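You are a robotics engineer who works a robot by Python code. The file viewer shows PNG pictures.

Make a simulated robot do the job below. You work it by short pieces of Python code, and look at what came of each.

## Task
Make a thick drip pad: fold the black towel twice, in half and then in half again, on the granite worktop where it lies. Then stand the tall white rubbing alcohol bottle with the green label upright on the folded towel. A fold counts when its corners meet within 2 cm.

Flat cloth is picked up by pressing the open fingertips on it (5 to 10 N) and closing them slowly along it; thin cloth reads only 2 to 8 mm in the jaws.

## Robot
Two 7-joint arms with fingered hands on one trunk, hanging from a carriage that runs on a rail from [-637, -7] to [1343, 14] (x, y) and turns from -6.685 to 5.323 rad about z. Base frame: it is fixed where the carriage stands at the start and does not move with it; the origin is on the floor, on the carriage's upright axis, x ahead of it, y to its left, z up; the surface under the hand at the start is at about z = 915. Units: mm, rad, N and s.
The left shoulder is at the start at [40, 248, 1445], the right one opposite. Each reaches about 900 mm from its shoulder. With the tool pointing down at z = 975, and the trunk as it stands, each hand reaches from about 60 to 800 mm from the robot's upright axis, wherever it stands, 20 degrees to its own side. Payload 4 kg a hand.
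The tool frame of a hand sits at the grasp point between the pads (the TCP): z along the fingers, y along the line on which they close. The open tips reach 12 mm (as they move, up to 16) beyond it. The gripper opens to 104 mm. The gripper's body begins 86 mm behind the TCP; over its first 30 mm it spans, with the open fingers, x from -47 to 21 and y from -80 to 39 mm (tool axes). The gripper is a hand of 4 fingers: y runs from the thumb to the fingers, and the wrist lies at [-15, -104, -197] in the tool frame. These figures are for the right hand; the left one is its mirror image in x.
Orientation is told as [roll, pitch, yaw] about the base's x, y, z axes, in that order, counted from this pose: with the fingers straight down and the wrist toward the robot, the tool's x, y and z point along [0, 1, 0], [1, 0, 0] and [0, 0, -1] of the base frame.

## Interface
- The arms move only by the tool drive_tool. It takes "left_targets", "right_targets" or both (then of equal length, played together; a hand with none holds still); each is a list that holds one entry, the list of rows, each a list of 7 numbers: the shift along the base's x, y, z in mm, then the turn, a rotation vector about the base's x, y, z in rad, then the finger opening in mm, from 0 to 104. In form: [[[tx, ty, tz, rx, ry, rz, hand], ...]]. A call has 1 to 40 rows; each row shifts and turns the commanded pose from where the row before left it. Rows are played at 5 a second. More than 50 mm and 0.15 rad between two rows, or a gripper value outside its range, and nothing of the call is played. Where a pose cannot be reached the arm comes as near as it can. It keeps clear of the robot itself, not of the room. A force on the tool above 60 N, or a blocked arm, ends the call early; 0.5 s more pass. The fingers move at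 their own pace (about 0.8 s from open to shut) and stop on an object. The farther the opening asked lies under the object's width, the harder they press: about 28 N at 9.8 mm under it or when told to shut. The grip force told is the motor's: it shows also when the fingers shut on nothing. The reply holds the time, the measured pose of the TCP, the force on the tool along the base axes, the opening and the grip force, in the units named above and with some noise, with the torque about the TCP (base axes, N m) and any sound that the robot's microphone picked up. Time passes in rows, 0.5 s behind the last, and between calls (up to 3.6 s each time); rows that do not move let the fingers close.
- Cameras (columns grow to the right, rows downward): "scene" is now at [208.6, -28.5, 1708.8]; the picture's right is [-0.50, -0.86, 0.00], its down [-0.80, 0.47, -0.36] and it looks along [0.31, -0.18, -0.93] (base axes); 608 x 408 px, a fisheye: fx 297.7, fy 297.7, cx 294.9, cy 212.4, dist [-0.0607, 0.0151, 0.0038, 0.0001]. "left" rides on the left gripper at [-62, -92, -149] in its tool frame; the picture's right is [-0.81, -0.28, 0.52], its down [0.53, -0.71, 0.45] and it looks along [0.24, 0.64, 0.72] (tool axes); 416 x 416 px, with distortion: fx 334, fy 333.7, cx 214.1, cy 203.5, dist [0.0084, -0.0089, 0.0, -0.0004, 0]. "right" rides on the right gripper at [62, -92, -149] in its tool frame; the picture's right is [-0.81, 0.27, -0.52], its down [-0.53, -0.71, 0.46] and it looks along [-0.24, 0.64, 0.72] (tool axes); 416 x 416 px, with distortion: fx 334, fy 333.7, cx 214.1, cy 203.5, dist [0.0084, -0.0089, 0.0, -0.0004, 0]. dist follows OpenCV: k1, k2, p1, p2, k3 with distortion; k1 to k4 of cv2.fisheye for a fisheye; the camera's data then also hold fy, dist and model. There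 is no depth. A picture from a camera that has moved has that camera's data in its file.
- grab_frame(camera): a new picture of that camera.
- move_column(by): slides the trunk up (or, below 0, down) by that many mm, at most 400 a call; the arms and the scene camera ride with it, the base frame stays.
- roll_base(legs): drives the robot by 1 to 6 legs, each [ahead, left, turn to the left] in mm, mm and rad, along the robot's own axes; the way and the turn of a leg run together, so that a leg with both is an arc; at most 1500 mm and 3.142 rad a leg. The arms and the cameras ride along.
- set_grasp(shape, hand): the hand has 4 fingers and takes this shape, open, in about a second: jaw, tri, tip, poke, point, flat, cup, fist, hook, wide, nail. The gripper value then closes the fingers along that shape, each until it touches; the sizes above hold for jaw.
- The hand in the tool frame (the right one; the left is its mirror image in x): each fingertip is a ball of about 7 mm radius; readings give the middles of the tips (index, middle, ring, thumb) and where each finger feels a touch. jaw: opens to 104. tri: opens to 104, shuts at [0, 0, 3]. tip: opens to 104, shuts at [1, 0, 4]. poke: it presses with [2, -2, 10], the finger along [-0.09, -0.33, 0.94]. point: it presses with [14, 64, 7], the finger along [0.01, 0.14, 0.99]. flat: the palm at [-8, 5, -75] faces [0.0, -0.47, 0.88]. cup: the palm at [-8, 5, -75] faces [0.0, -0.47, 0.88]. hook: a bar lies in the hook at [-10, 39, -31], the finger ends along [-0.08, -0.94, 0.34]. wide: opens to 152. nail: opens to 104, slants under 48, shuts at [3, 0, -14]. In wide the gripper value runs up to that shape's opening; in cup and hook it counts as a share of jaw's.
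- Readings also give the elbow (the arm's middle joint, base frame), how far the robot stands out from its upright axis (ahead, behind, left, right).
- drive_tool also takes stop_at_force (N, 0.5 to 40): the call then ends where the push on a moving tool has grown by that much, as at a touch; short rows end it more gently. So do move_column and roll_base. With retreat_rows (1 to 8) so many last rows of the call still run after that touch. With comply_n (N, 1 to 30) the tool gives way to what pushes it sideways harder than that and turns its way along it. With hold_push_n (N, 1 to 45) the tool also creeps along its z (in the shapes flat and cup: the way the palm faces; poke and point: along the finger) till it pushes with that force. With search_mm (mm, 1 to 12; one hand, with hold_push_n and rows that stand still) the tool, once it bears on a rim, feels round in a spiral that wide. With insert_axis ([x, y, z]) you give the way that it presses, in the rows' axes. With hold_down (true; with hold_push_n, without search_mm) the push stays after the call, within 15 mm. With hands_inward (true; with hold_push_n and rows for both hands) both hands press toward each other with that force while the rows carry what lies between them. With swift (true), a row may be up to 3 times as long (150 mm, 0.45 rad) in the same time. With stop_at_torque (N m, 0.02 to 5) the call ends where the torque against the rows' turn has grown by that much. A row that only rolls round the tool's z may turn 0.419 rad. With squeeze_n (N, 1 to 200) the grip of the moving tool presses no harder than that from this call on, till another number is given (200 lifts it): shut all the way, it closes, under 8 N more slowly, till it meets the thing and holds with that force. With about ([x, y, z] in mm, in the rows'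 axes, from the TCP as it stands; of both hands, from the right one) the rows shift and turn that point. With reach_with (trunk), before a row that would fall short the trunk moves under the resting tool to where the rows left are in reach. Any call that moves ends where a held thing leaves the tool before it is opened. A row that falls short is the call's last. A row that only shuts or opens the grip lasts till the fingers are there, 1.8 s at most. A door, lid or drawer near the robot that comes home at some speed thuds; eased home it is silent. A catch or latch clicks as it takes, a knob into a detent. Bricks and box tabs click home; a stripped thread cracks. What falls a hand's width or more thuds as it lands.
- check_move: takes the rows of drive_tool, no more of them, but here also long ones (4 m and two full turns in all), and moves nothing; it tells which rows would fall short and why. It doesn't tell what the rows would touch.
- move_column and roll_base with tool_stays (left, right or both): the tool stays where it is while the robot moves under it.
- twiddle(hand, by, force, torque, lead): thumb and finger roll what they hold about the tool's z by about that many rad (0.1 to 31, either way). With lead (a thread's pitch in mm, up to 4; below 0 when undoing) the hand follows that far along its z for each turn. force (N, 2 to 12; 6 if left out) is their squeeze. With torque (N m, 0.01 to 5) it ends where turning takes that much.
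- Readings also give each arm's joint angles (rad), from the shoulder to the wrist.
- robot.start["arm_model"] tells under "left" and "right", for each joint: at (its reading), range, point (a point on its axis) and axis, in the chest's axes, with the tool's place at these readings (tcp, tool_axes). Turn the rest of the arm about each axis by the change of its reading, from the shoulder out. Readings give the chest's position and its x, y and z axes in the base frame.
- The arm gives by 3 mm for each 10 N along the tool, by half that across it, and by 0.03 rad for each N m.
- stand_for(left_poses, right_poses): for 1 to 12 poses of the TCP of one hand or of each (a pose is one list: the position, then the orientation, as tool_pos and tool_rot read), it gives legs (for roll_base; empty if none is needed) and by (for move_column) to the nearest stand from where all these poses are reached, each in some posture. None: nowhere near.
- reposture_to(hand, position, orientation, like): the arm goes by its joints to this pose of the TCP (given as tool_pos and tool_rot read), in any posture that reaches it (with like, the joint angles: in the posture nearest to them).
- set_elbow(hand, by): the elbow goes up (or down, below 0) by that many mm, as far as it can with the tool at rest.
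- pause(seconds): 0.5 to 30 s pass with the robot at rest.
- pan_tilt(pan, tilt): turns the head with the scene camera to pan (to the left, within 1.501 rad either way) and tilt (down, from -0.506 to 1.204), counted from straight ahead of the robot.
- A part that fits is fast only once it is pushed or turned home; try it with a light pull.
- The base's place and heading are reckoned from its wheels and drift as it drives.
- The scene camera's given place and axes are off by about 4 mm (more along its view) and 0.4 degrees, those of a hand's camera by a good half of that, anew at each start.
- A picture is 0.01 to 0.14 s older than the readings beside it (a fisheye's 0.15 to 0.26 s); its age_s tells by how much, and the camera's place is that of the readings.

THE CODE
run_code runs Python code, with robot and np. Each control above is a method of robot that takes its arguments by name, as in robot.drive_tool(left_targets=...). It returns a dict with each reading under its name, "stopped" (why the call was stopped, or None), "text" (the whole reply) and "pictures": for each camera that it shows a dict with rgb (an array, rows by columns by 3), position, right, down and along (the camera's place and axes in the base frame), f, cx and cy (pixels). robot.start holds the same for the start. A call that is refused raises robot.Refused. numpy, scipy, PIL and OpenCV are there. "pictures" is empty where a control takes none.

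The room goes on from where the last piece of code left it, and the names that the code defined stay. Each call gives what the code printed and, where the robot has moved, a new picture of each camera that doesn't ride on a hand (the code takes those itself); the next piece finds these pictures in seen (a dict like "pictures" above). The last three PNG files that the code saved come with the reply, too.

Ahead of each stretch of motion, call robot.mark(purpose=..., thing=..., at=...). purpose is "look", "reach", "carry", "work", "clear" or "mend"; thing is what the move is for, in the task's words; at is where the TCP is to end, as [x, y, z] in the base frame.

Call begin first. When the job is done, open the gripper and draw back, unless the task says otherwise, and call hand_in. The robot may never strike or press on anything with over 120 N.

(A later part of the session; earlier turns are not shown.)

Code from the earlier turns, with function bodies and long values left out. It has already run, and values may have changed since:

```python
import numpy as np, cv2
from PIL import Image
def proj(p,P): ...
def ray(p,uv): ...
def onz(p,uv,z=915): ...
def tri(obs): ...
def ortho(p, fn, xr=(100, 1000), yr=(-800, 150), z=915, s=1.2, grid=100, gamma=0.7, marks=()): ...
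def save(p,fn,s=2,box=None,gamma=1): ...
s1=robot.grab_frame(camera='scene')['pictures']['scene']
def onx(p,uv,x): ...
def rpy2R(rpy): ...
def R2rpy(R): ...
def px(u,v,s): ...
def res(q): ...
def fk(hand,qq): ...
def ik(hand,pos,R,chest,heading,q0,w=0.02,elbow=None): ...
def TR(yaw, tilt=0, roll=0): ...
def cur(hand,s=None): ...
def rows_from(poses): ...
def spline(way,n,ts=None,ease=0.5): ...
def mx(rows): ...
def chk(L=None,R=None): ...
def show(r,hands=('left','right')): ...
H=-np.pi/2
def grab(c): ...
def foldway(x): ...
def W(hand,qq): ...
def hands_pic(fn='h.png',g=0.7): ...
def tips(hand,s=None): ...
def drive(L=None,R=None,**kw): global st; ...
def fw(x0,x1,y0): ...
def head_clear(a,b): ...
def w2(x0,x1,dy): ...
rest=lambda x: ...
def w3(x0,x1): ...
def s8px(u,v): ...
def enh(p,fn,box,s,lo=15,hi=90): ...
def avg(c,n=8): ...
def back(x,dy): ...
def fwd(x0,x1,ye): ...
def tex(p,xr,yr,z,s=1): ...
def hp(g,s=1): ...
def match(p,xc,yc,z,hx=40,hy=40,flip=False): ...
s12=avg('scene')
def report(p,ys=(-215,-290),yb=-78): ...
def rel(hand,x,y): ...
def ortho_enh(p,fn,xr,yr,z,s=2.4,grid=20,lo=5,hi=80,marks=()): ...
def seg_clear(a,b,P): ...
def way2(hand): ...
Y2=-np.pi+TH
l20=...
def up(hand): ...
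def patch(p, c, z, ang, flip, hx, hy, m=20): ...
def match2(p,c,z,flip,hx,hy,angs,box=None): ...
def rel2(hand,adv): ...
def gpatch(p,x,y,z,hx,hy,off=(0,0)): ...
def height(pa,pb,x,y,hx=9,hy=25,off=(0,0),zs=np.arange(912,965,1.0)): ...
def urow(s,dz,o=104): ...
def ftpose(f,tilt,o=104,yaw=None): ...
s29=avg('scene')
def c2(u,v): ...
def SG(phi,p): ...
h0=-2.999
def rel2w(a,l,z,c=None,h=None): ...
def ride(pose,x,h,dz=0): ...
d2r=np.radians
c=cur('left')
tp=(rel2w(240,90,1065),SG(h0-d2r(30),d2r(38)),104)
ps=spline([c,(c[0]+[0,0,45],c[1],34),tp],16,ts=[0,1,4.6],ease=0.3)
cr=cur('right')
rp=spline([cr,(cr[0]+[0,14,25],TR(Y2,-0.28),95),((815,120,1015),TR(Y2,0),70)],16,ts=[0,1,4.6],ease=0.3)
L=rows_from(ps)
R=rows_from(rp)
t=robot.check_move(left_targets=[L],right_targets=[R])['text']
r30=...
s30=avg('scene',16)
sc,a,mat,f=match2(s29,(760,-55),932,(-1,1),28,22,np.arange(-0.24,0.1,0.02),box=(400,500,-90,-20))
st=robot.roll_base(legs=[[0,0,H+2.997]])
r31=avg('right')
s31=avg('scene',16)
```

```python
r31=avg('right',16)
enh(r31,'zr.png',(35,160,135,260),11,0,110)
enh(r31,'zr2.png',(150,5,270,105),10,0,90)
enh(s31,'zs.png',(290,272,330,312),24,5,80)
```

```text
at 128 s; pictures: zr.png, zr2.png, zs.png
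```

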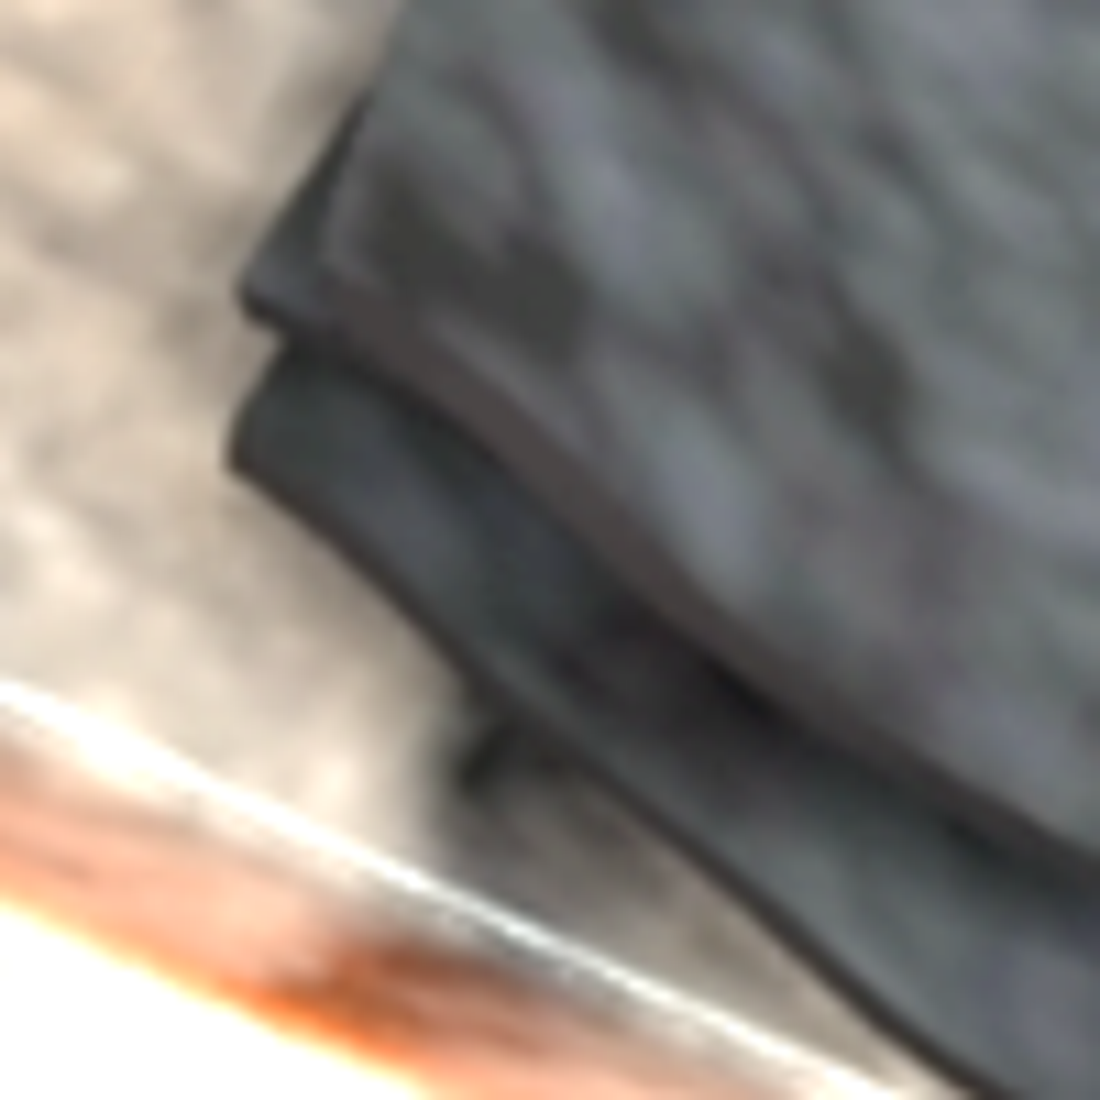

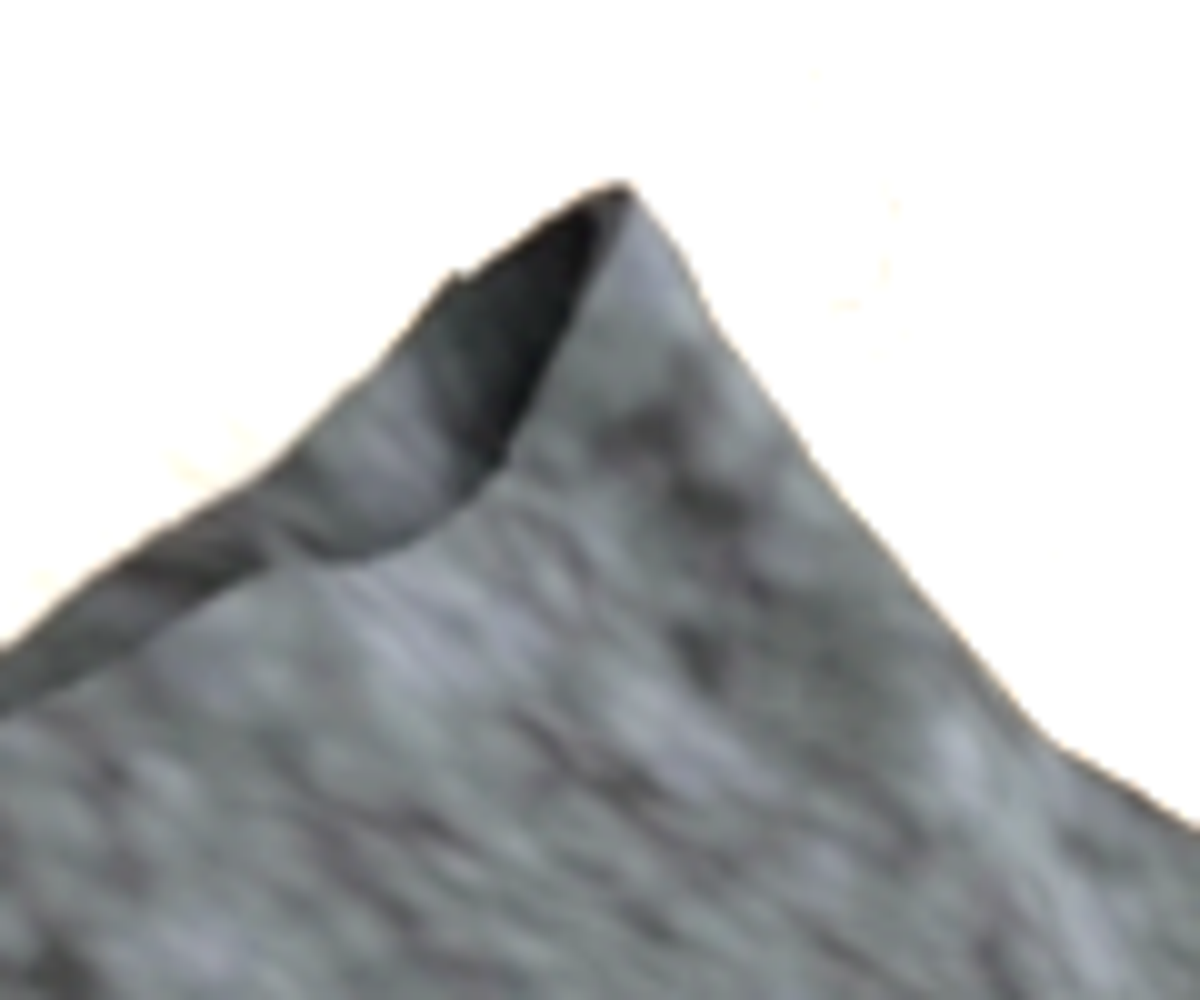

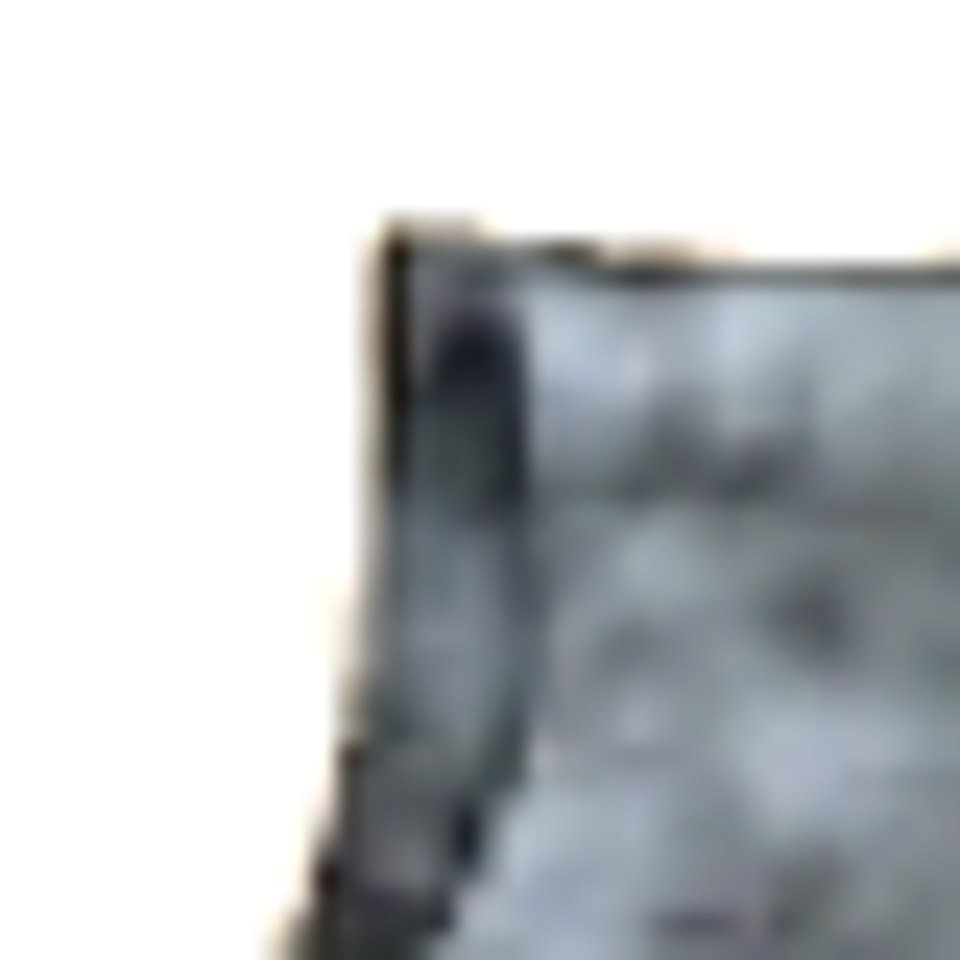

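```python
def cr(u,v,box,s): a,b=px(u,v,s);return (box[0]+a,box[1]+b)
tip=cr(622,185,(150,5),10);bump=cr(457,272,(150,5),10)
for z in (920,930,940,950,960,970): print(z,np.round(onz(r31,[tip,bump],z),1).tolist(),np.round(onz(s31,[cr(440,240,(290,272),24)],z),1), np.round(onz(s30,[proj(s30,[[775,-336,930]])[0]],z),1))
print('free corners',[np.round(onz(r31,[cr(u,v,(35,160),11)],z)[0]) for u,v,z in [(325,265,933),(243,295,927),(232,455,921)]])
for c in [(745,-300),(715,-300),(680,-300),(745,-250),(740,-200),(700,-170),(660,-170),(620,-170),(770,-60),(700,-100),(700,-240)]:
    print(c,height(s31,r31,c[0],c[1],hx=13,hy=16,off=(0,3),zs=np.arange(915,975,1.0)))
enh(s30,'zs.png',(175,335,215,375),24,5,80)
```

```text
920 [[759.4, -399.5, 920.0], [773.3, -348.8, 920.0]] [[ 770.9 -331.7  920. ]] [[ 777.  -339.7  920. ]]
930 [[759.8, -378.4, 930.0], [773.1, -329.8, 930.0]] [[ 771.4 -330.3  930. ]] [[ 775.  -336.1  930. ]]
940 [[760.2, -357.3, 940.0], [772.9, -310.7, 940.0]] [[ 771.8 -328.9  940. ]] [[ 772.9 -332.5  940. ]]
950 [[760.5, -336.2, 950.0], [772.7, -291.7, 950.0]] [[ 772.2 -327.5  950. ]] [[ 770.9 -328.9  950. ]]
960 [[760.9, -315.1, 960.0], [772.5, -272.7, 960.0]] [[ 772.7 -326.1  960. ]] [[ 768.8 -325.3  960. ]]
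970 [[761.3, -294.0, 970.0], [772.3, -253.6, 970.0]] [[ 773.1 -324.7  970. ]] [[ 766.8 -321.7  970. ]]
free corners [array([798., -26., 933.]), array([801., -24., 927.]), array([797., -16., 921.])]
(745, -300) (0.61, np.float64(939.0))
(715, -300) (0.56, np.float64(951.0))
(680, -300) (0.46, np.float64(940.0))
(745, -250) (0.77, np.float64(933.0))
(740, -200) (0.59, np.float64(933.0))
(700, -170) (0.84, np.float64(931.0))
(660, -170) (0.34, np.float64(932.0))
(620, -170) (0.27, np.float64(915.0))
(770, -60) (0.85, np.float64(934.0))
(700, -100) (0.92, np.float64(931.0))
(700, -240) (0.69, np.float64(932.0))
at 128 s; pictures: zs.png
```

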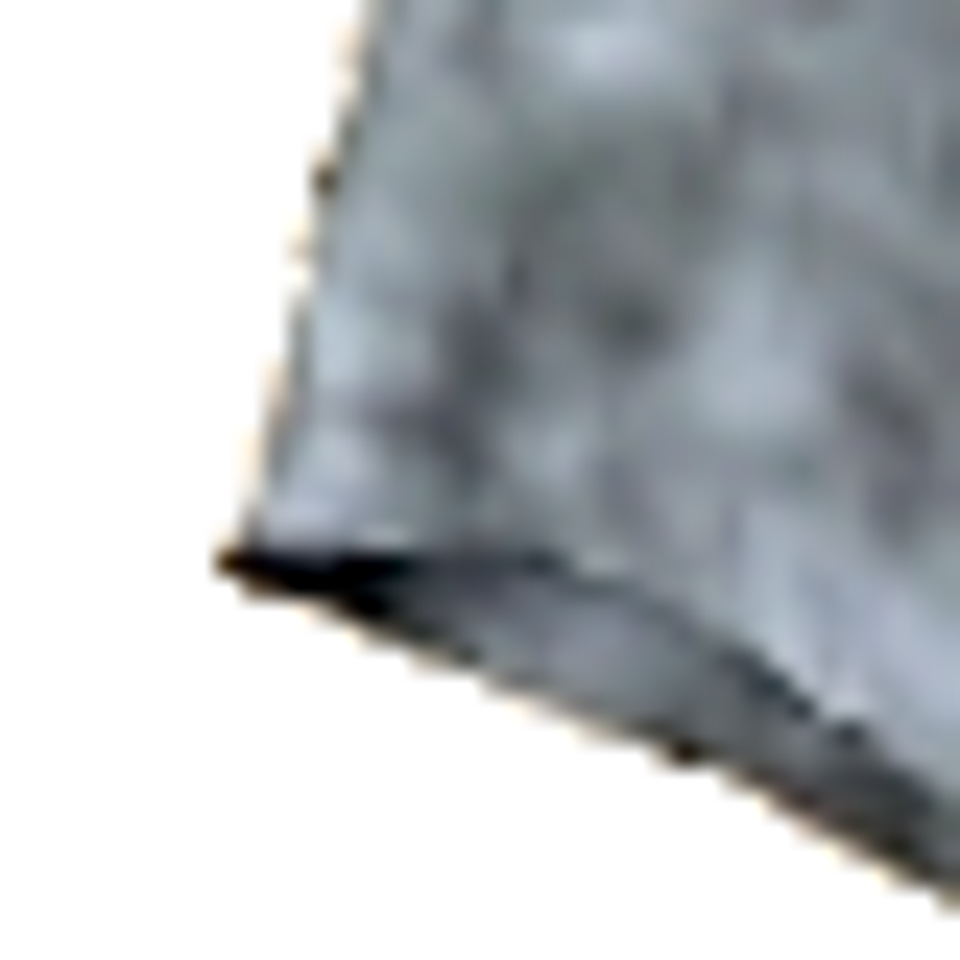

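```python
robot.mark(purpose="reach",thing="rubbing alcohol bottle",at=[1428,-222,1060])
st=robot.roll_base(legs=[[-5,528,0]]);show(st)
s32=avg('scene',16);l32=avg('left')
save(s32,'s32.png',3)
u,v=proj(s32,[[1732,-650,1020]])[0];print(u,v)
BOX=(int(u)-40,int(v)-45,int(u)+40,int(v)+45);print(BOX)
save(s32,'b.png',12,BOX)
```

```text
t 131.6 stopped None
left_tool_pos: [1430.8, -223.3, 1060.4]
left_tool_rot: [-0.908, 0.003, -0.526]
left_wrist_force: [-0.4, 0.1, 0.6]
left_moment: [0.03, -0.01, 0.02]
left_opening: 101.7
left_grasp_force: 0.1
left_fingertips: [[-5.5, 57.8, 2.6], [10.9, 59.8, 3.7], [28.2, 59.7, 0.5], [-0.3, -59.2, 2.2]]
left_joint angles: [-0.855, 0.262, -0.667, 2.051, -1.529, -0.913, 2.744]
left_elbow: [1652.7, 200.2, 1312.3]
right_tool_pos: [1231.7, 34.4, 1014.5]
right_tool_rot: [0.003, 0.002, -1.638]
right_wrist_force: [0.0, 0.2, 0.4]
right_moment: [0.0, 0.01, 0.01]
right_opening: 71.8
right_grasp_force: 0.0
right_fingertips: [[5.7, 41.7, 3.7], [-11.7, 41.8, 3.4], [-27.6, 43.1, -0.3], [-0.2, -43.6, 3.0]]
right_joint angles: [-0.726, 0.74, -1.295, 2.101, -1.218, -1.34, 1.768]
right_elbow: [894.8, 140.3, 1340.9]
trunk travel left (down, up): [-662.0, 101.0]
robot x, y, heading: [1340.6, 13.9, -1.572]
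chest position: [1340.5, 13.7, 1540.8]
174.01017743635504 171.66712783158147
(134, 126, 214, 216)
at 132 s; pictures: scene, s32.png, b.png
```

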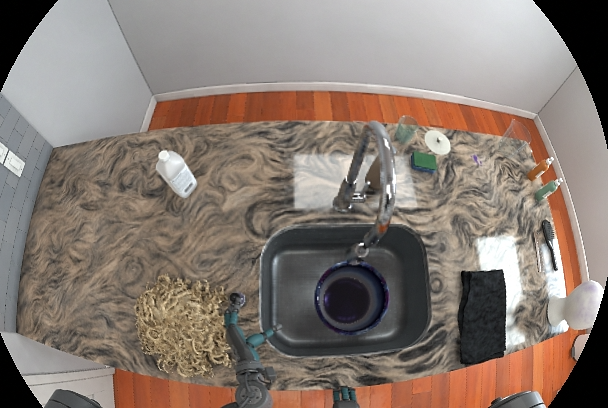

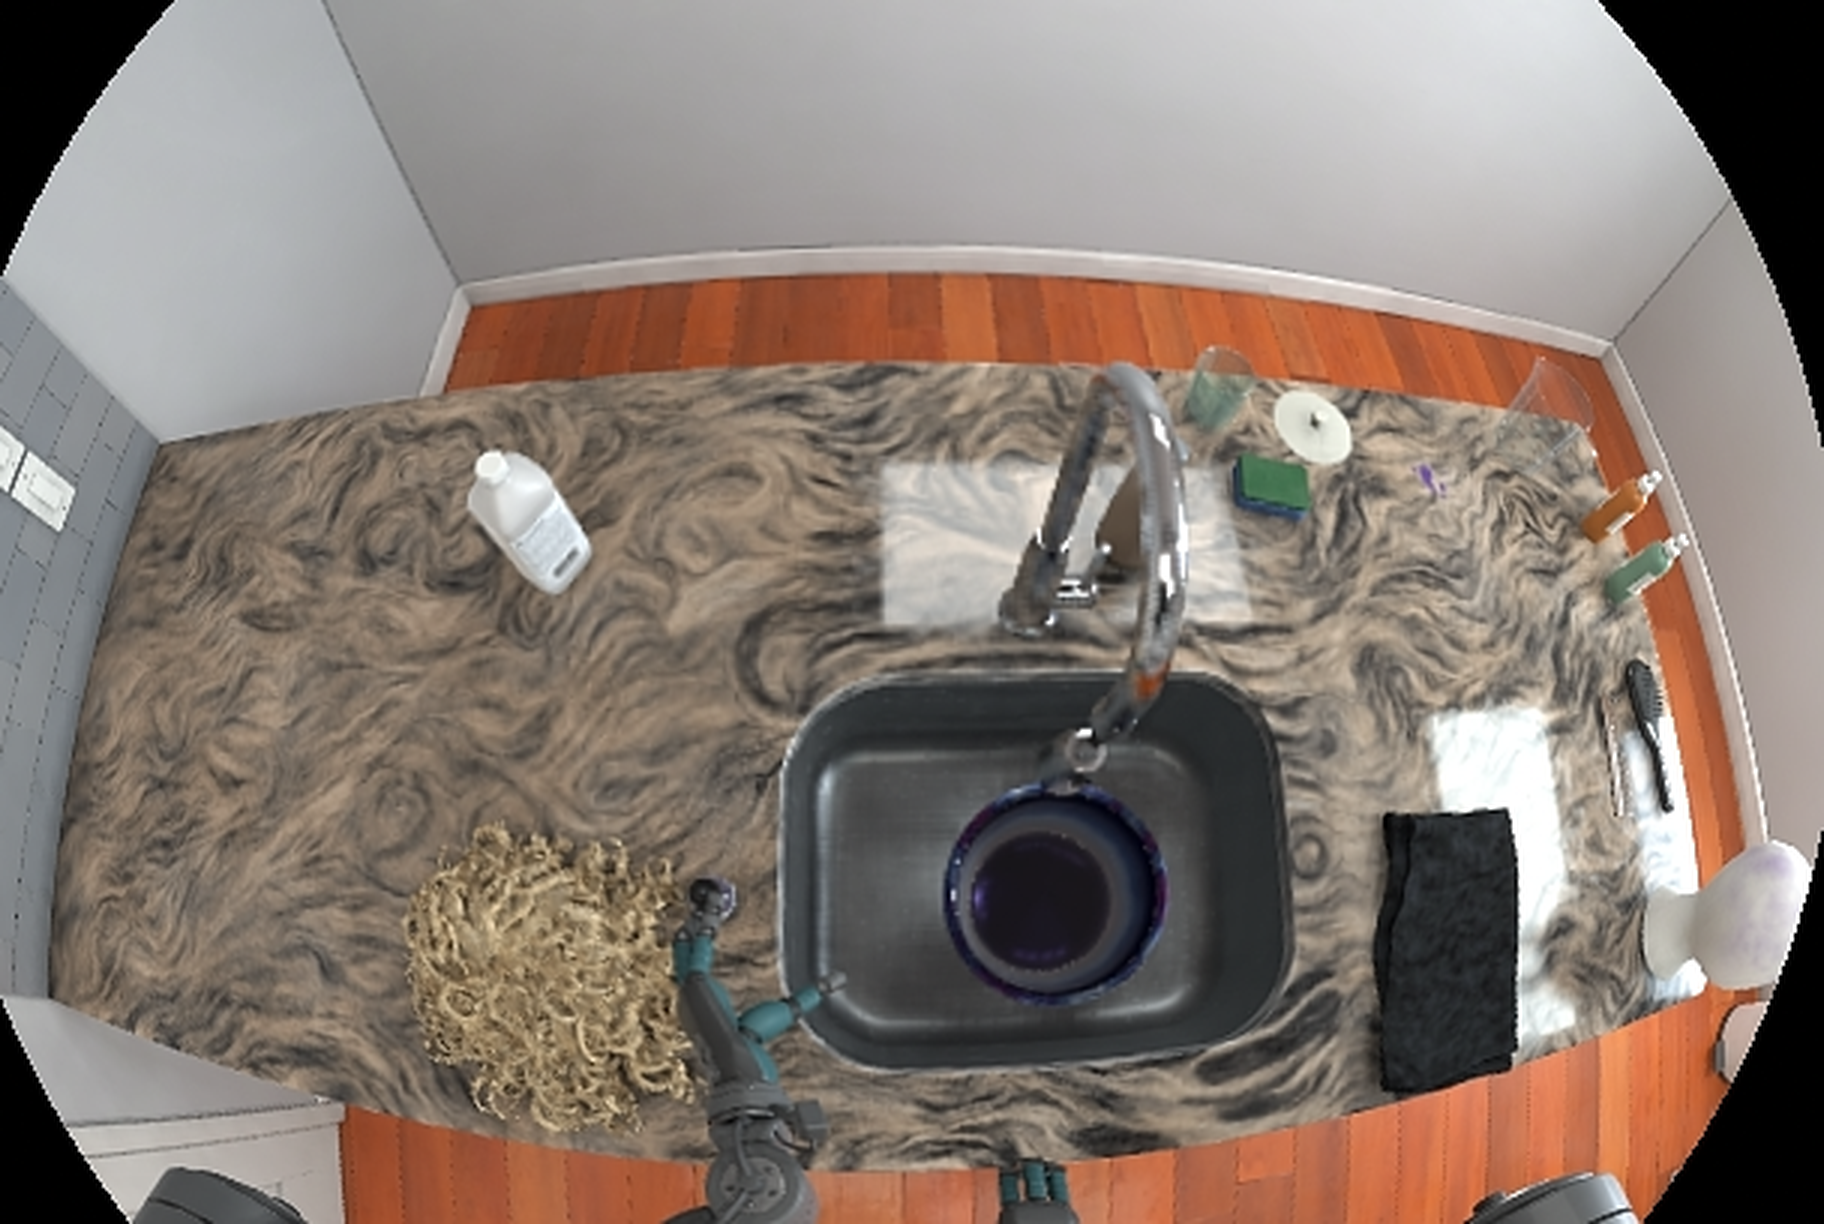

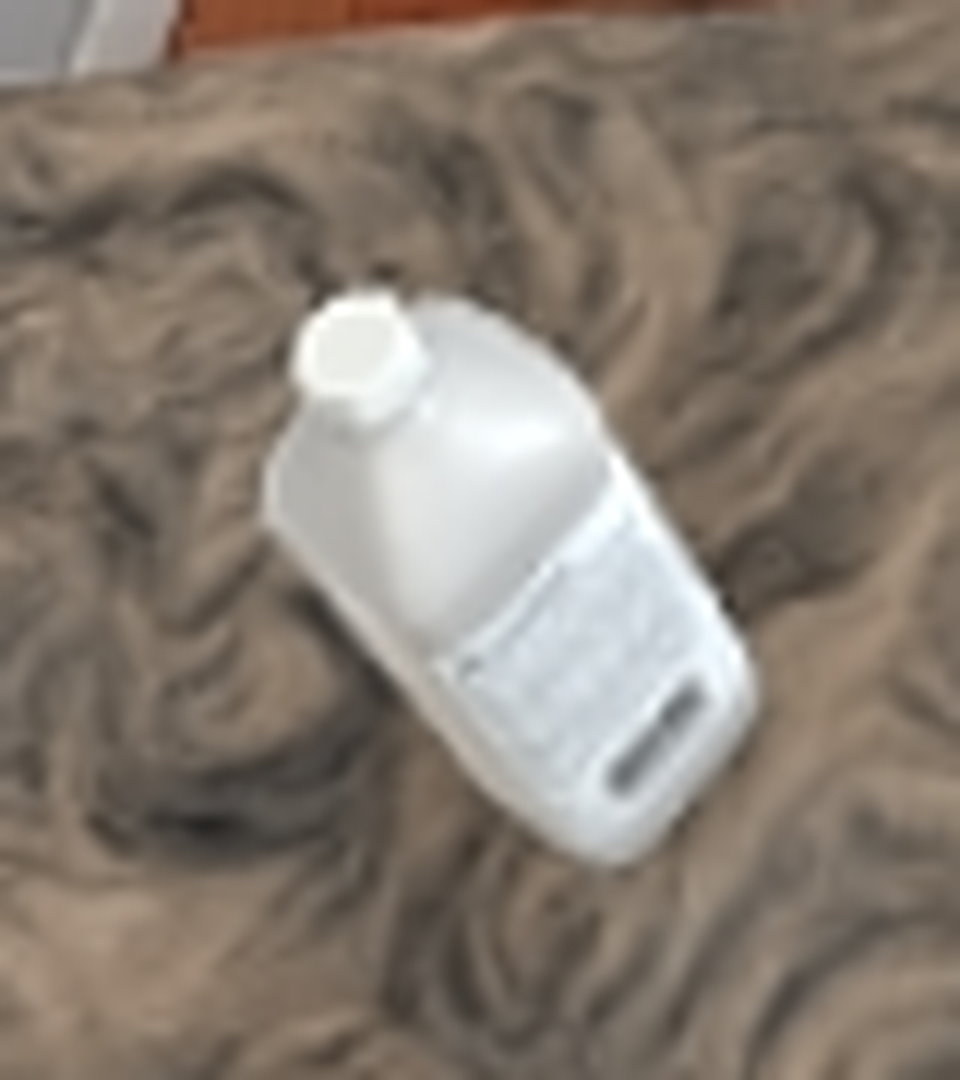

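```python
save(s31,'b5.png',16,(38,158,96,212))
cap32=cr(355,350,BOX,12);cap12=cr(178,222,(10,160),14);cap1=cr(375,210,(375,35),10)
print(tri([(s32,cap32),(s12,cap12),(s1,cap1)]))
X=tri([(s32,cap32),(s12,cap12)]);print(X)
print('label top',onz(s32,[cr(432,655,BOX,12),cr(612,455,BOX,12)],1051))
print('base',onz(s32,[cr(625,862,BOX,12),cr(755,715,BOX,12)],918))
print('shoulder',onz(s32,[cr(268,505,BOX,12),cr(445,297,BOX,12)],1075))
```

```text
(array([1729.03761524, -649.62765484, 1123.48510646]), [array([0.2, 0.4]), array([-0.2, -0.6]), array([-0.2,  0.2])])
(array([1730.56148424, -650.16773337, 1121.33201244]), [array([0. , 0.6]), array([-0. , -0.4])])
label top [[1726.49319419 -602.97339102 1051.        ]
 [1684.98900708 -660.30591256 1051.        ]]
base [[1717.77393386 -603.93827418  918.        ]
 [1683.45010528 -650.26912986  918.        ]]
shoulder [[1773.35927868 -636.53052344 1075.        ]
 [1733.70764382 -697.83310892 1075.        ]]
at 132 s; pictures: b5.png
```

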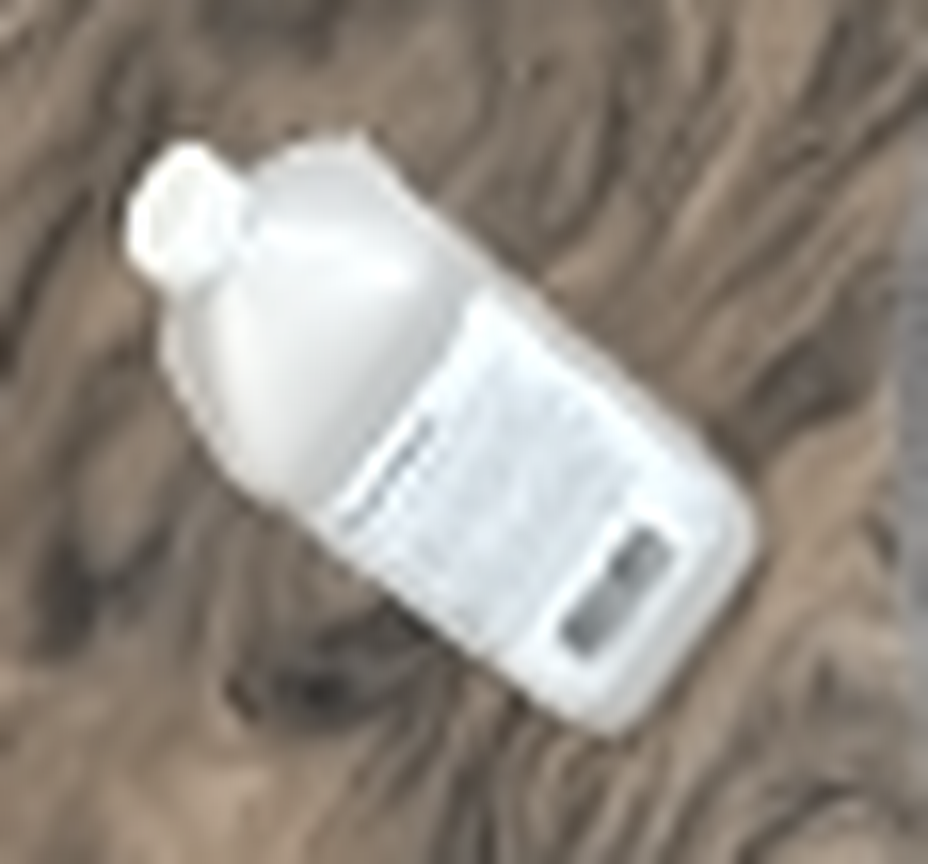

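```python
def tool_xy(p,uv,x0=0):
    # left camera ray in tool frame, cut with plane x=x0
    Rw=np.stack([p['right'],p['down'],p['along']],1);d=Rw.T@ray(p,[uv])[0]
    Rt=np.array([[-0.81,-0.28,0.52],[0.53,-0.71,0.45],[0.24,0.64,0.72]]).T;d=Rt@d;o=np.array([-62,-92,-149.])
    t=(x0-o[0])/d[0];return np.round(o+d*t),round(t)
def tool_proj(P):
    Rt=np.array([[-0.81,-0.28,0.52],[0.53,-0.71,0.45],[0.24,0.64,0.72]]);c=(np.array(P,float)-[-62,-92,-149.])@Rt.T
    return np.round(np.c_[214.1+334*c[:,0]/c[:,2],203.5+334*c[:,1]/c[:,2]]*2),np.round(c[:,2])
print(tool_proj([[0,-35,3],[0,-59,2]]))
for n,uv in [('distal joint',(485,655)),('ring',(368,645)),('mid',(315,550)),('base',(255,460))]:
    print(n,[tool_xy(l20,px(*uv,2),x0) for x0 in (0,-5)])
PHI=d2r(-126);chest=np.array(st['chest position'],float)
for pp in (30,40,50):
    g=(np.array([1729.5,-650,1043]),SG(PHI,d2r(pp)),104);back=np.array([np.cos(PHI),np.sin(PHI),0])
    pre=(g[0]-back*105+[0,0,45],g[1],104)
    ps=spline([cur('left'),((1640,-400,1120),SG(d2r(-123),d2r(pp)),104),pre,g],20)
    qq=np.array(st['left_joint angles'])
    for q in ps[2::2]: qq,e,er,el,wr=ik('left',q[0],q[1],chest,H,qq)
    print(pp,np.round(qq,2),round(e,1),np.round(el),np.round(wr));chk(L=rows_from(ps))
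print('small bottle',tri([(s32,px(706,891,3)),(s31,(89,285.5))]))
```

```text
(array([[482., 660.],
       [516., 764.]]), array([161., 145.]))
distal joint [(array([  0., -32.,   8.]), 180), (array([ -5., -37.,  -5.]), 166)]
ring [(array([ -0., -41., -46.]), 132), (array([ -5., -45., -54.]), 121)]
mid [(array([ -0., -24., -57.]), 131), (array([ -5., -30., -65.]), 120)]
base [(array([  0.,  -9., -71.]), 131), (array([ -5., -16., -77.]), 120)]
30 [ 0.26  0.58 -0.45  1.1  -0.62 -0.16  2.61] 0.0 [1756. -125. 1279.] [1750. -444. 1129.]
every row is in reach
40 [ 0.32  0.65 -0.56  1.18 -0.12 -0.35  2.13] 0.0 [1773. -135. 1295.] [1740. -459. 1158.]
every row is in reach
50 [ 0.33  0.6  -0.48  1.21  0.07 -0.55  1.75] 0.0 [1761. -142. 1289.] [1726. -477. 1184.]
every row is in reach
small bottle (array([1506.92148582, -266.47582242,  983.06696408]), [array([0. , 1.6]), array([ 0. , -1.3])])
at 132 s; pictures: scene
```

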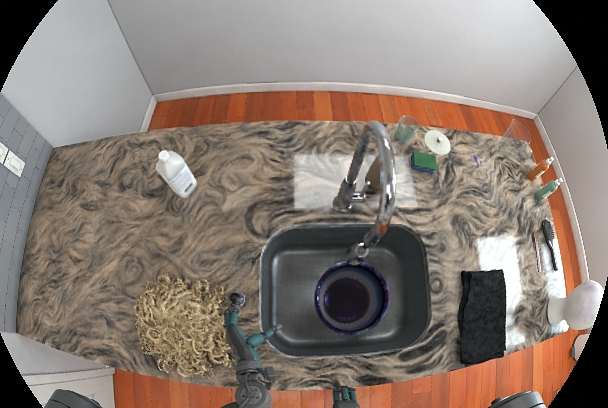

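```python
PP=d2r(40);RB=SG(PHI,PP);FW=np.array([np.cos(PHI),np.sin(PHI),0])
G=np.array([1729.5,-650,1045])-6*FW
pre=G-FW*100+[0,0,40]
robot.mark(purpose="reach",thing="rubbing alcohol bottle",at=[float(v) for v in np.round(G)])
L=rows_from(spline([cur('left'),((1520,-290,1100),SG(d2r(-121),PP),104),((1730,-470,1105),SG(d2r(-125),PP),104),(pre,RB,104)],15));print(mx(L))
t=robot.check_move(left_targets=[L])['text'];print(t[:30])
if t.startswith('every'):
    drive(L=L);show(st,('left',))
    l33=avg('left')
    im=cv2.resize(l33['rgb'],None,fx=2.5,fy=2.5,interpolation=cv2.INTER_CUBIC)
    SD=np.array([-np.sin(PHI),np.cos(PHI),0])
    def drawbox(im,p,c,s,hw=42,hd=31,z0=915,z1=1062):
        C=[np.array([c[0],c[1],0])+FW*a*hw+SD*b*hd for a,b in [(-1,-1),(-1,1),(1,1),(1,-1)]]
        for i in range(4):
            for A,B in [(C[i]+[0,0,z0],C[(i+1)%4]+[0,0,z0]),(C[i]+[0,0,z1],C[(i+1)%4]+[0,0,z1]),(C[i]+[0,0,z0],C[i]+[0,0,z1])]:
                uv=(proj(p,[A,B])+0.5)*s;cv2.line(im,tuple(int(v) for v in uv[0]),tuple(int(v) for v in uv[1]),(255,0,0),1)
        uv=(proj(p,[[c[0],c[1],z0+207]])[0]+0.5)*s;cv2.circle(im,tuple(int(v) for v in uv),4,(255,0,0),1)
    drawbox(im,l33,(1729.5,-650),2.5);Image.fromarray(im).save('l33.png')
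```

```text
(np.float64(44.5), np.float64(0.011))
every row is in reach
left fin
t 135.6 stopped None
left_tool_pos: [1791.7, -564.2, 1084.7]
left_tool_rot: [-0.876, 0.0, -0.624]
left_wrist_force: [-0.9, 0.8, 0.3]
left_moment: [-0.01, -0.02, -0.04]
left_opening: 103.9
left_grasp_force: 0.1
left_fingertips: [[-5.5, 57.8, 2.6], [10.9, 59.8, 3.7], [28.2, 59.7, 0.5], [0.8, -59.6, 1.6]]
left_joint angles: [-0.016, 0.939, -0.389, 1.531, -0.07, -0.368, 2.238]
left_elbow: [1843.5, -48.5, 1337.8]
left joints allow a turn about the tool's z of: [1.92, -2.793]
trunk travel left (down, up): [-662.0, 101.0]
robot x, y, heading: [1341.1, 13.9, -1.572]
chest position: [1340.9, 13.7, 1540.6]
at 136 s; pictures: scene, l33.png
```

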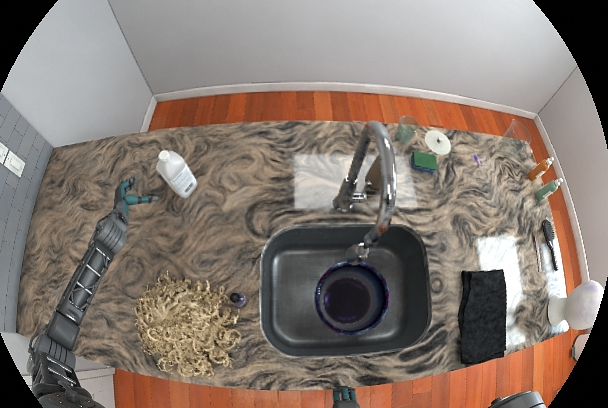

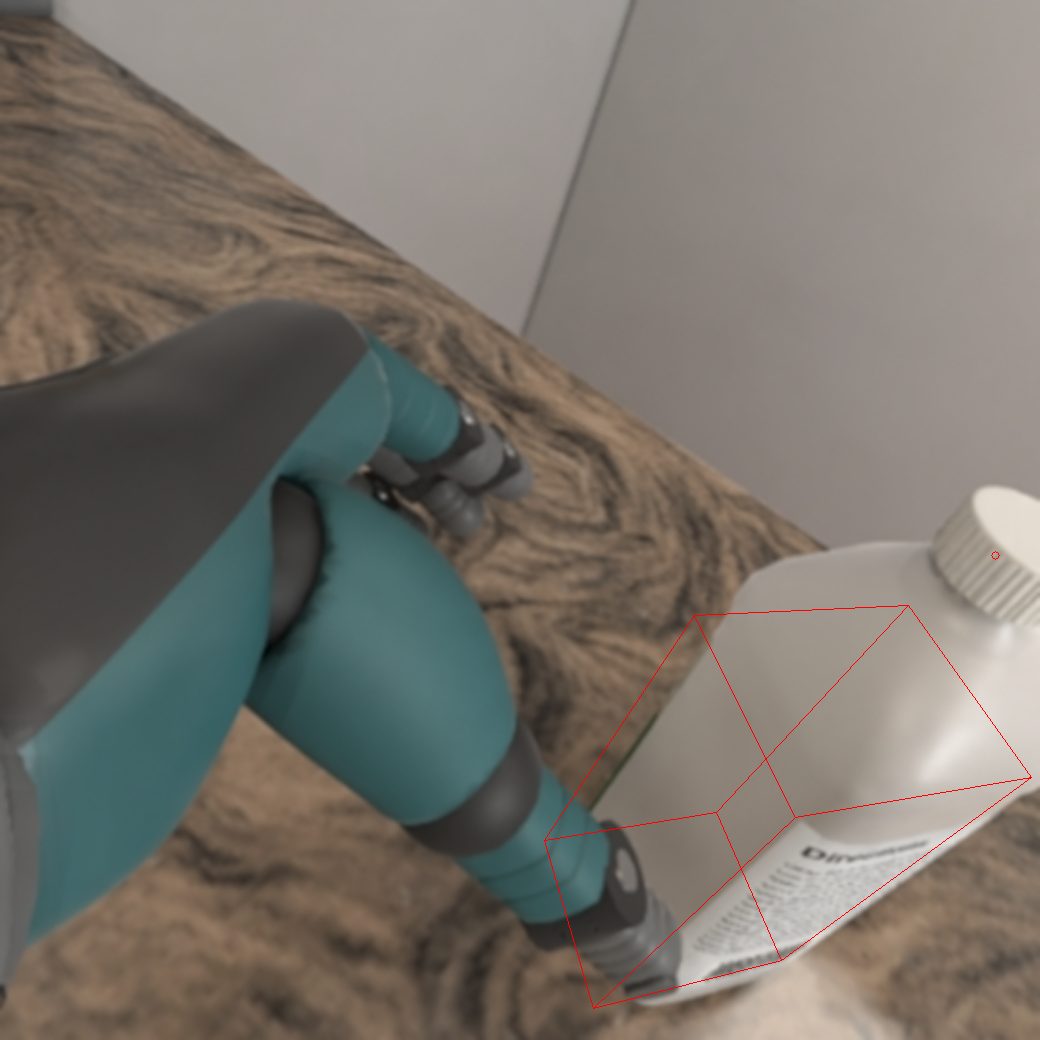

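```python
def on_plane(p,uv,P0,n):
    d=ray(p,[uv])[0];t=(np.array(P0)-p['position'])@n/(d@n);return p['position']+d*t
Cb=np.array([1729.5,-650,0])
def loc(X): d=X-Cb;return np.round([d@FW,d@SD,X[2]],1)
print('cap',tri([(l33,px(1032,540,2.5)),(s32,cap32)]))
X,e=tri([(l33,px(803,820,2.5)),(s32,cr(432,655,BOX,12))]);print('label corner',loc(X),e)
for uv in [(745,582),(700,645),(600,800)]:
    print(uv,[loc(on_plane(l33,px(*uv,2.5),Cb+FW*f,FW)) for f in (-42,-34,-26)])
```

```text
cap (array([1726.19374231, -646.43256346, 1131.43952318]), [array([0.1, 1.4]), array([-0.2, -0.2])])
label corner [ -36.1  -31.3 1055.4] [array([-0.6,  2.8]), array([-0.2, -0.5])]
(745, 582) [array([ -42. ,   22.6, 1086.7]), array([ -34. ,   29.2, 1078.5]), array([ -26. ,   35.8, 1070.4])]
(700, 645) [array([ -42. ,   22.9, 1058.3]), array([ -34. ,   29.5, 1048.5]), array([ -26. ,   36.1, 1038.8])]
(600, 800) [array([-42. ,  19.8, 970.8]), array([-34. ,  26.2, 956. ]), array([-26. ,  32.6, 941.3])]
at 136 s; pictures: none, as the robot has not moved
```

```python
G=np.array([1729.5,-650,1056])-9*FW-1.5*SD
robot.mark(purpose="reach",thing="rubbing alcohol bottle",at=[float(v) for v in np.round(G)])
L=rows_from(spline([cur('left'),(G,RB,104)],7,ease=0.8))
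drive(L=L);print(st['stopped'],st['left_tool_pos'],st['left_wrist_force'])
if st['stopped'] is None and np.linalg.norm(st['left_wrist_force'])<3:
    drive(L=[[0,0,0,0,0,0,o] for o in (88,76,68,60,50,40,40)]);show(st,('left',))
save(grab('left'),'l34.png',2)
```

```text
None [1732.7, -641.8, 1055.7] [0.0, -0.4, 0.0]
t 140.7 stopped None
left_tool_pos: [1733.6, -641.3, 1056.5]
left_tool_rot: [-0.871, 0.003, -0.633]
left_wrist_force: [-0.5, -0.4, -0.5]
left_mean force: [-0.96, 0.3, 0.09]
left_moment: [0.06, 0.03, -0.05]
left_opening: 77.5
left_grasp_force: 28.1
left_fingertips: [[-5.9, 43.6, 3.4], [10.1, 45.4, 3.8], [26.9, 44.5, 0.1], [0.2, -39.3, 3.0]]
left_touch: [[-6.6, 40.0, 4.8], [9.9, 40.5, 3.9], -, [0.8, -34.9, 3.4]]
left_joint angles: [0.288, 0.698, -0.548, 1.255, -0.058, -0.38, 2.086]
left_elbow: [1784.5, -125.5, 1300.2]
left joints allow a turn about the tool's z of: [1.396, -2.094]
trunk travel left (down, up): [-662.0, 101.0]
robot x, y, heading: [1341.1, 13.9, -1.572]
chest position: [1340.8, 13.9, 1540.6]
at 141 s; pictures: scene, l34.png
```

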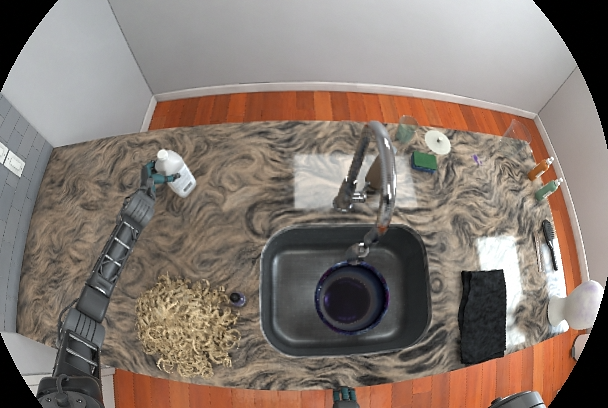

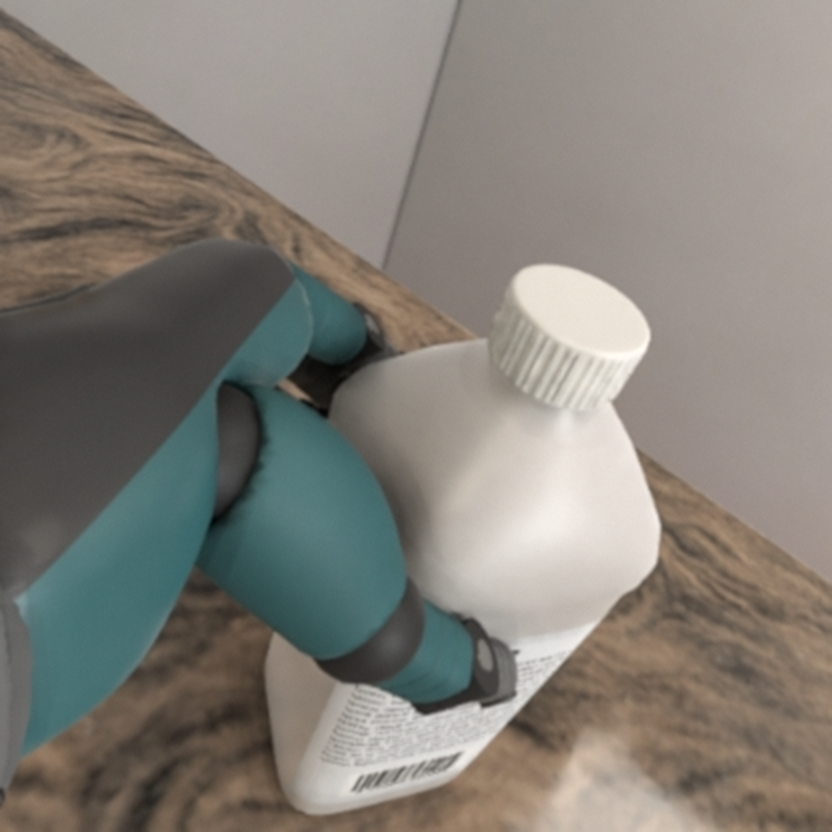

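```python
l34=avg('left');grasp_pose=cur('left')
robot.mark(purpose="carry",thing="rubbing alcohol bottle",at=[1730,-636,1110])
drive(L=[[0,0,5,0,0,0,40],[0,0,10,0,0,0,40],[-1,2,18,0,0,0,40],[-3,4,20,0,0,0,40]]);show(st,('left',))
l35=avg('left');Image.fromarray(np.hstack([l34['rgb'],l35['rgb']])).resize((1664,832),Image.LANCZOS).save('h.png')
```

```text
t 142.0 stopped None
left_tool_pos: [1729.4, -634.7, 1108.2]
left_tool_rot: [-0.869, 0.004, -0.631]
left_wrist_force: [-0.3, -0.3, -4.9]
left_moment: [0.05, -0.01, 0.02]
left_opening: 73.1
left_grasp_force: 28.2
left_fingertips: [[-5.3, 44.2, 4.5], [10.1, 45.4, 3.8], [26.9, 44.5, 0.1], [-0.6, -39.2, 4.5]]
left_touch: [[-5.3, 40.9, 3.9], [11.3, 40.3, 3.9], -, [0.7, -34.1, 4.1]]
left_joint angles: [0.272, 0.819, -0.56, 1.459, 0.04, -0.515, 2.089]
left_elbow: [1812.3, -112.4, 1320.3]
left joints allow a turn about the tool's z of: [1.92, -2.443]
trunk travel left (down, up): [-662.0, 101.0]
robot x, y, heading: [1341.1, 13.9, -1.572]
chest position: [1340.7, 14.0, 1540.9]
at 142 s; pictures: scene, h.png
```

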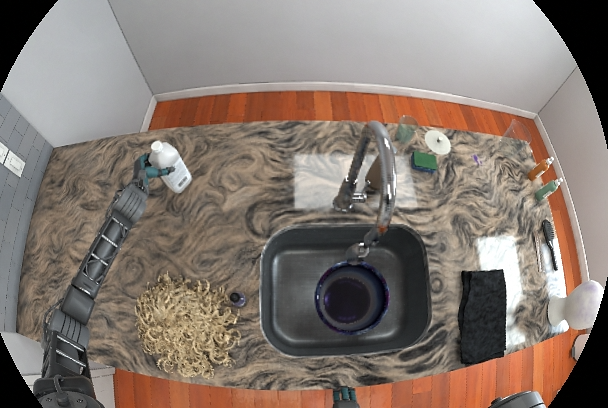

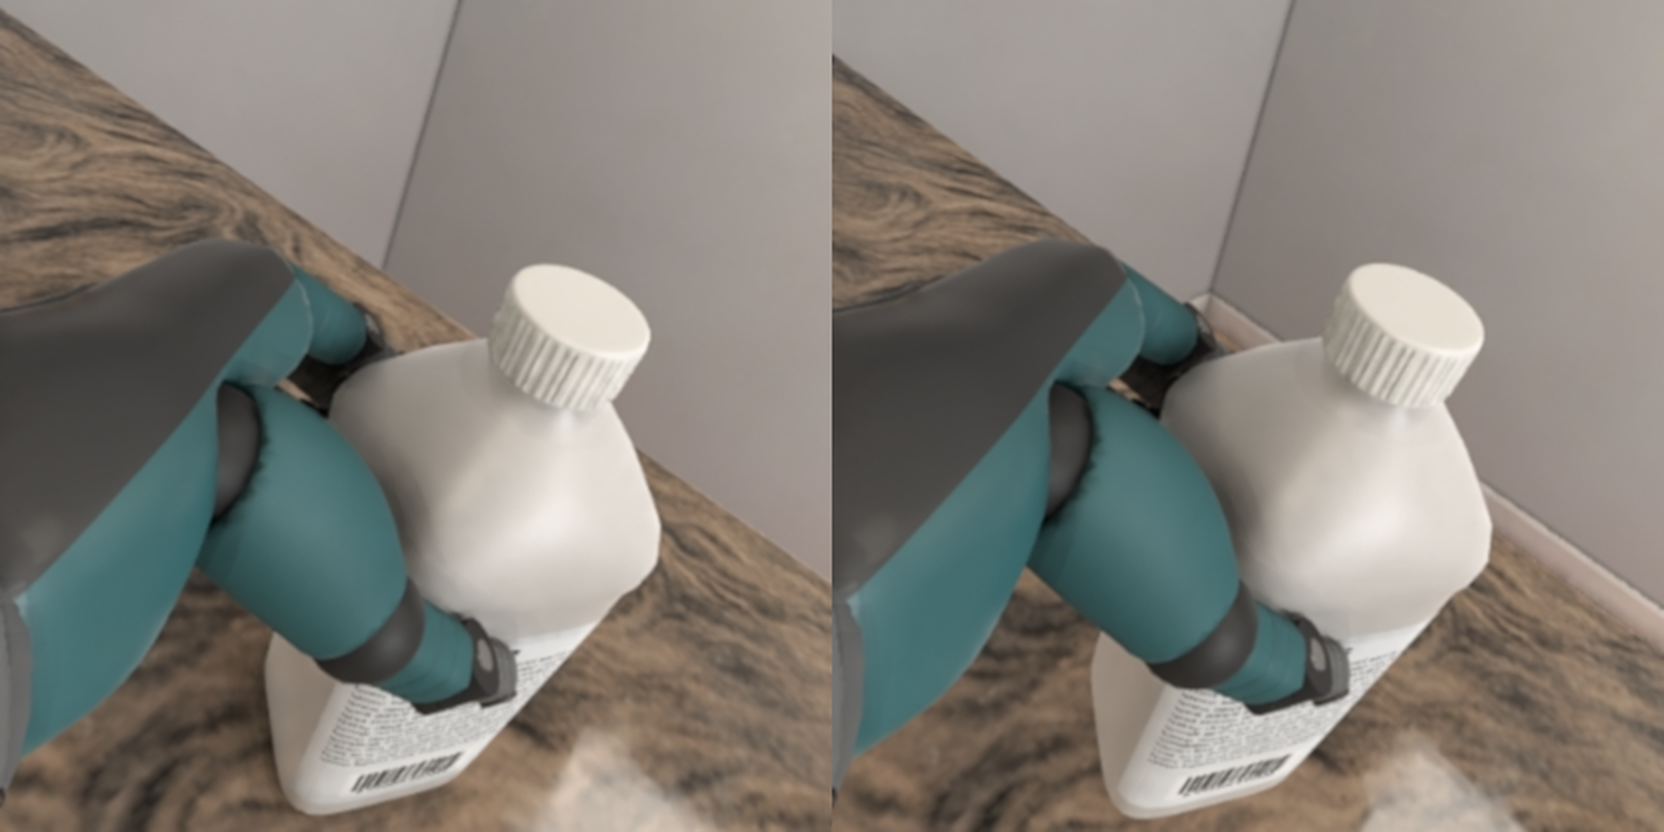

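```python
chest=np.array(st['chest position'],float)
for lat,phi in [(130,-126),(90,-126),(130,-140),(60,-140),(130,-110)]:
    Rp=SG(d2r(phi),PP)
    T=np.array([chest[0]+lat,chest[1]-172,1180])
    ps=spline([cur('left')[:2]+(40,),((1690,-540,1165),SG(d2r(-126+0.2*(phi+126)),PP),40),(T,Rp,40)],20,ease=0.6)
    dn=[(T-[0,0,50],Rp,40),(T-[0,0,112],Rp,40),(T-[0,0,112]-np.array([np.cos(d2r(phi)),np.sin(d2r(phi)),0])*110+[0,0,50],Rp,104)]
    qq=np.array(st['left_joint angles']);mf=1e9
    for q in ps[2::2]: qq,e,er,el,wr=ik('left',q[0],q[1],chest,H,qq)
    print(lat,phi,np.round(qq,2),round(e,1),np.round(el),np.round(wr),mx(rows_from(ps)));chk(L=rows_from(ps+dn))
```

```text
130 -126 [-1.15  0.62 -0.73  2.49 -1.54 -1.04  2.65] 0.0 [1760.  217. 1408.] [1481.   33. 1295.] (np.float64(36.6), np.float64(0.001))
left hand would fall short: row 13, 14, 15, 16, 17, 18, 19, 20, 23 (row 13: joint 4 at its end (1 is at the shoulder); short by 19.0 mm and 0.0 rad; another posture of the arm reaches the last pose; with reach_with the robot looks for a place from which the rows are in reach)
90 -126 [-1.15  0.44 -0.78  2.43 -1.63 -0.97  2.58] 0.0 [1706.  242. 1398.] [1441.   33. 1295.] (np.float64(38.0), np.float64(0.002))
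left hand would fall short: row 13, 14, 15, 16, 17, 18, 19, 20 (row 13: joint 4 at its end (1 is at the shoulder); short by 24.0 mm and 0.0 rad; another posture of the arm reaches the last pose; with reach_with the robot looks for a place from which the rows are in reach)
130 -140 [-1.15  0.82 -0.64  2.51 -1.47 -0.9   2.67] 6.9 [1813.  179. 1423.] [1525.   29. 1286.] (np.float64(36.6), np.float64(0.017))
left hand would fall short: row 13, 14, 15, 16, 17, 18, 19, 20, 23 (row 13: joint 4 at its end (1 is at the shoulder); short by 11.0 mm and 0.0 rad; another posture of the arm reaches the last pose; with reach_with the robot looks for a place from which the rows are in reach)
60 -140 [-1.15  0.48 -0.74  2.46 -1.53 -0.76  2.42] 0.0 [1720.  237. 1399.] [1457.   25. 1295.] (np.float64(39.2), np.float64(0.016))
left hand would fall short: row 13, 14, 15, 16, 17, 18, 19, 20 (row 13: joint 4 at its end (1 is at the shoulder); short by 25.0 mm and 0.017 rad; another posture of the arm reaches the last pose; with reach_with the robot looks for a place from which the rows are in reach)
130 -110 [-1.15  0.37 -0.79  2.41 -1.67 -1.18  2.69] 0.0 [1685.  249. 1395.] [1428.   29. 1295.] (np.float64(36.6), np.float64(0.019))
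left hand would fall short: row 13, 14, 15, 16, 17, 23 (row 13: joint 4 at its end (1 is at the shoulder); short by 8.0 mm and 0.0 rad; another posture of the arm reaches the last pose; with reach_with the robot looks for a place from which the rows are in reach)
at 142 s; pictures: scene
```

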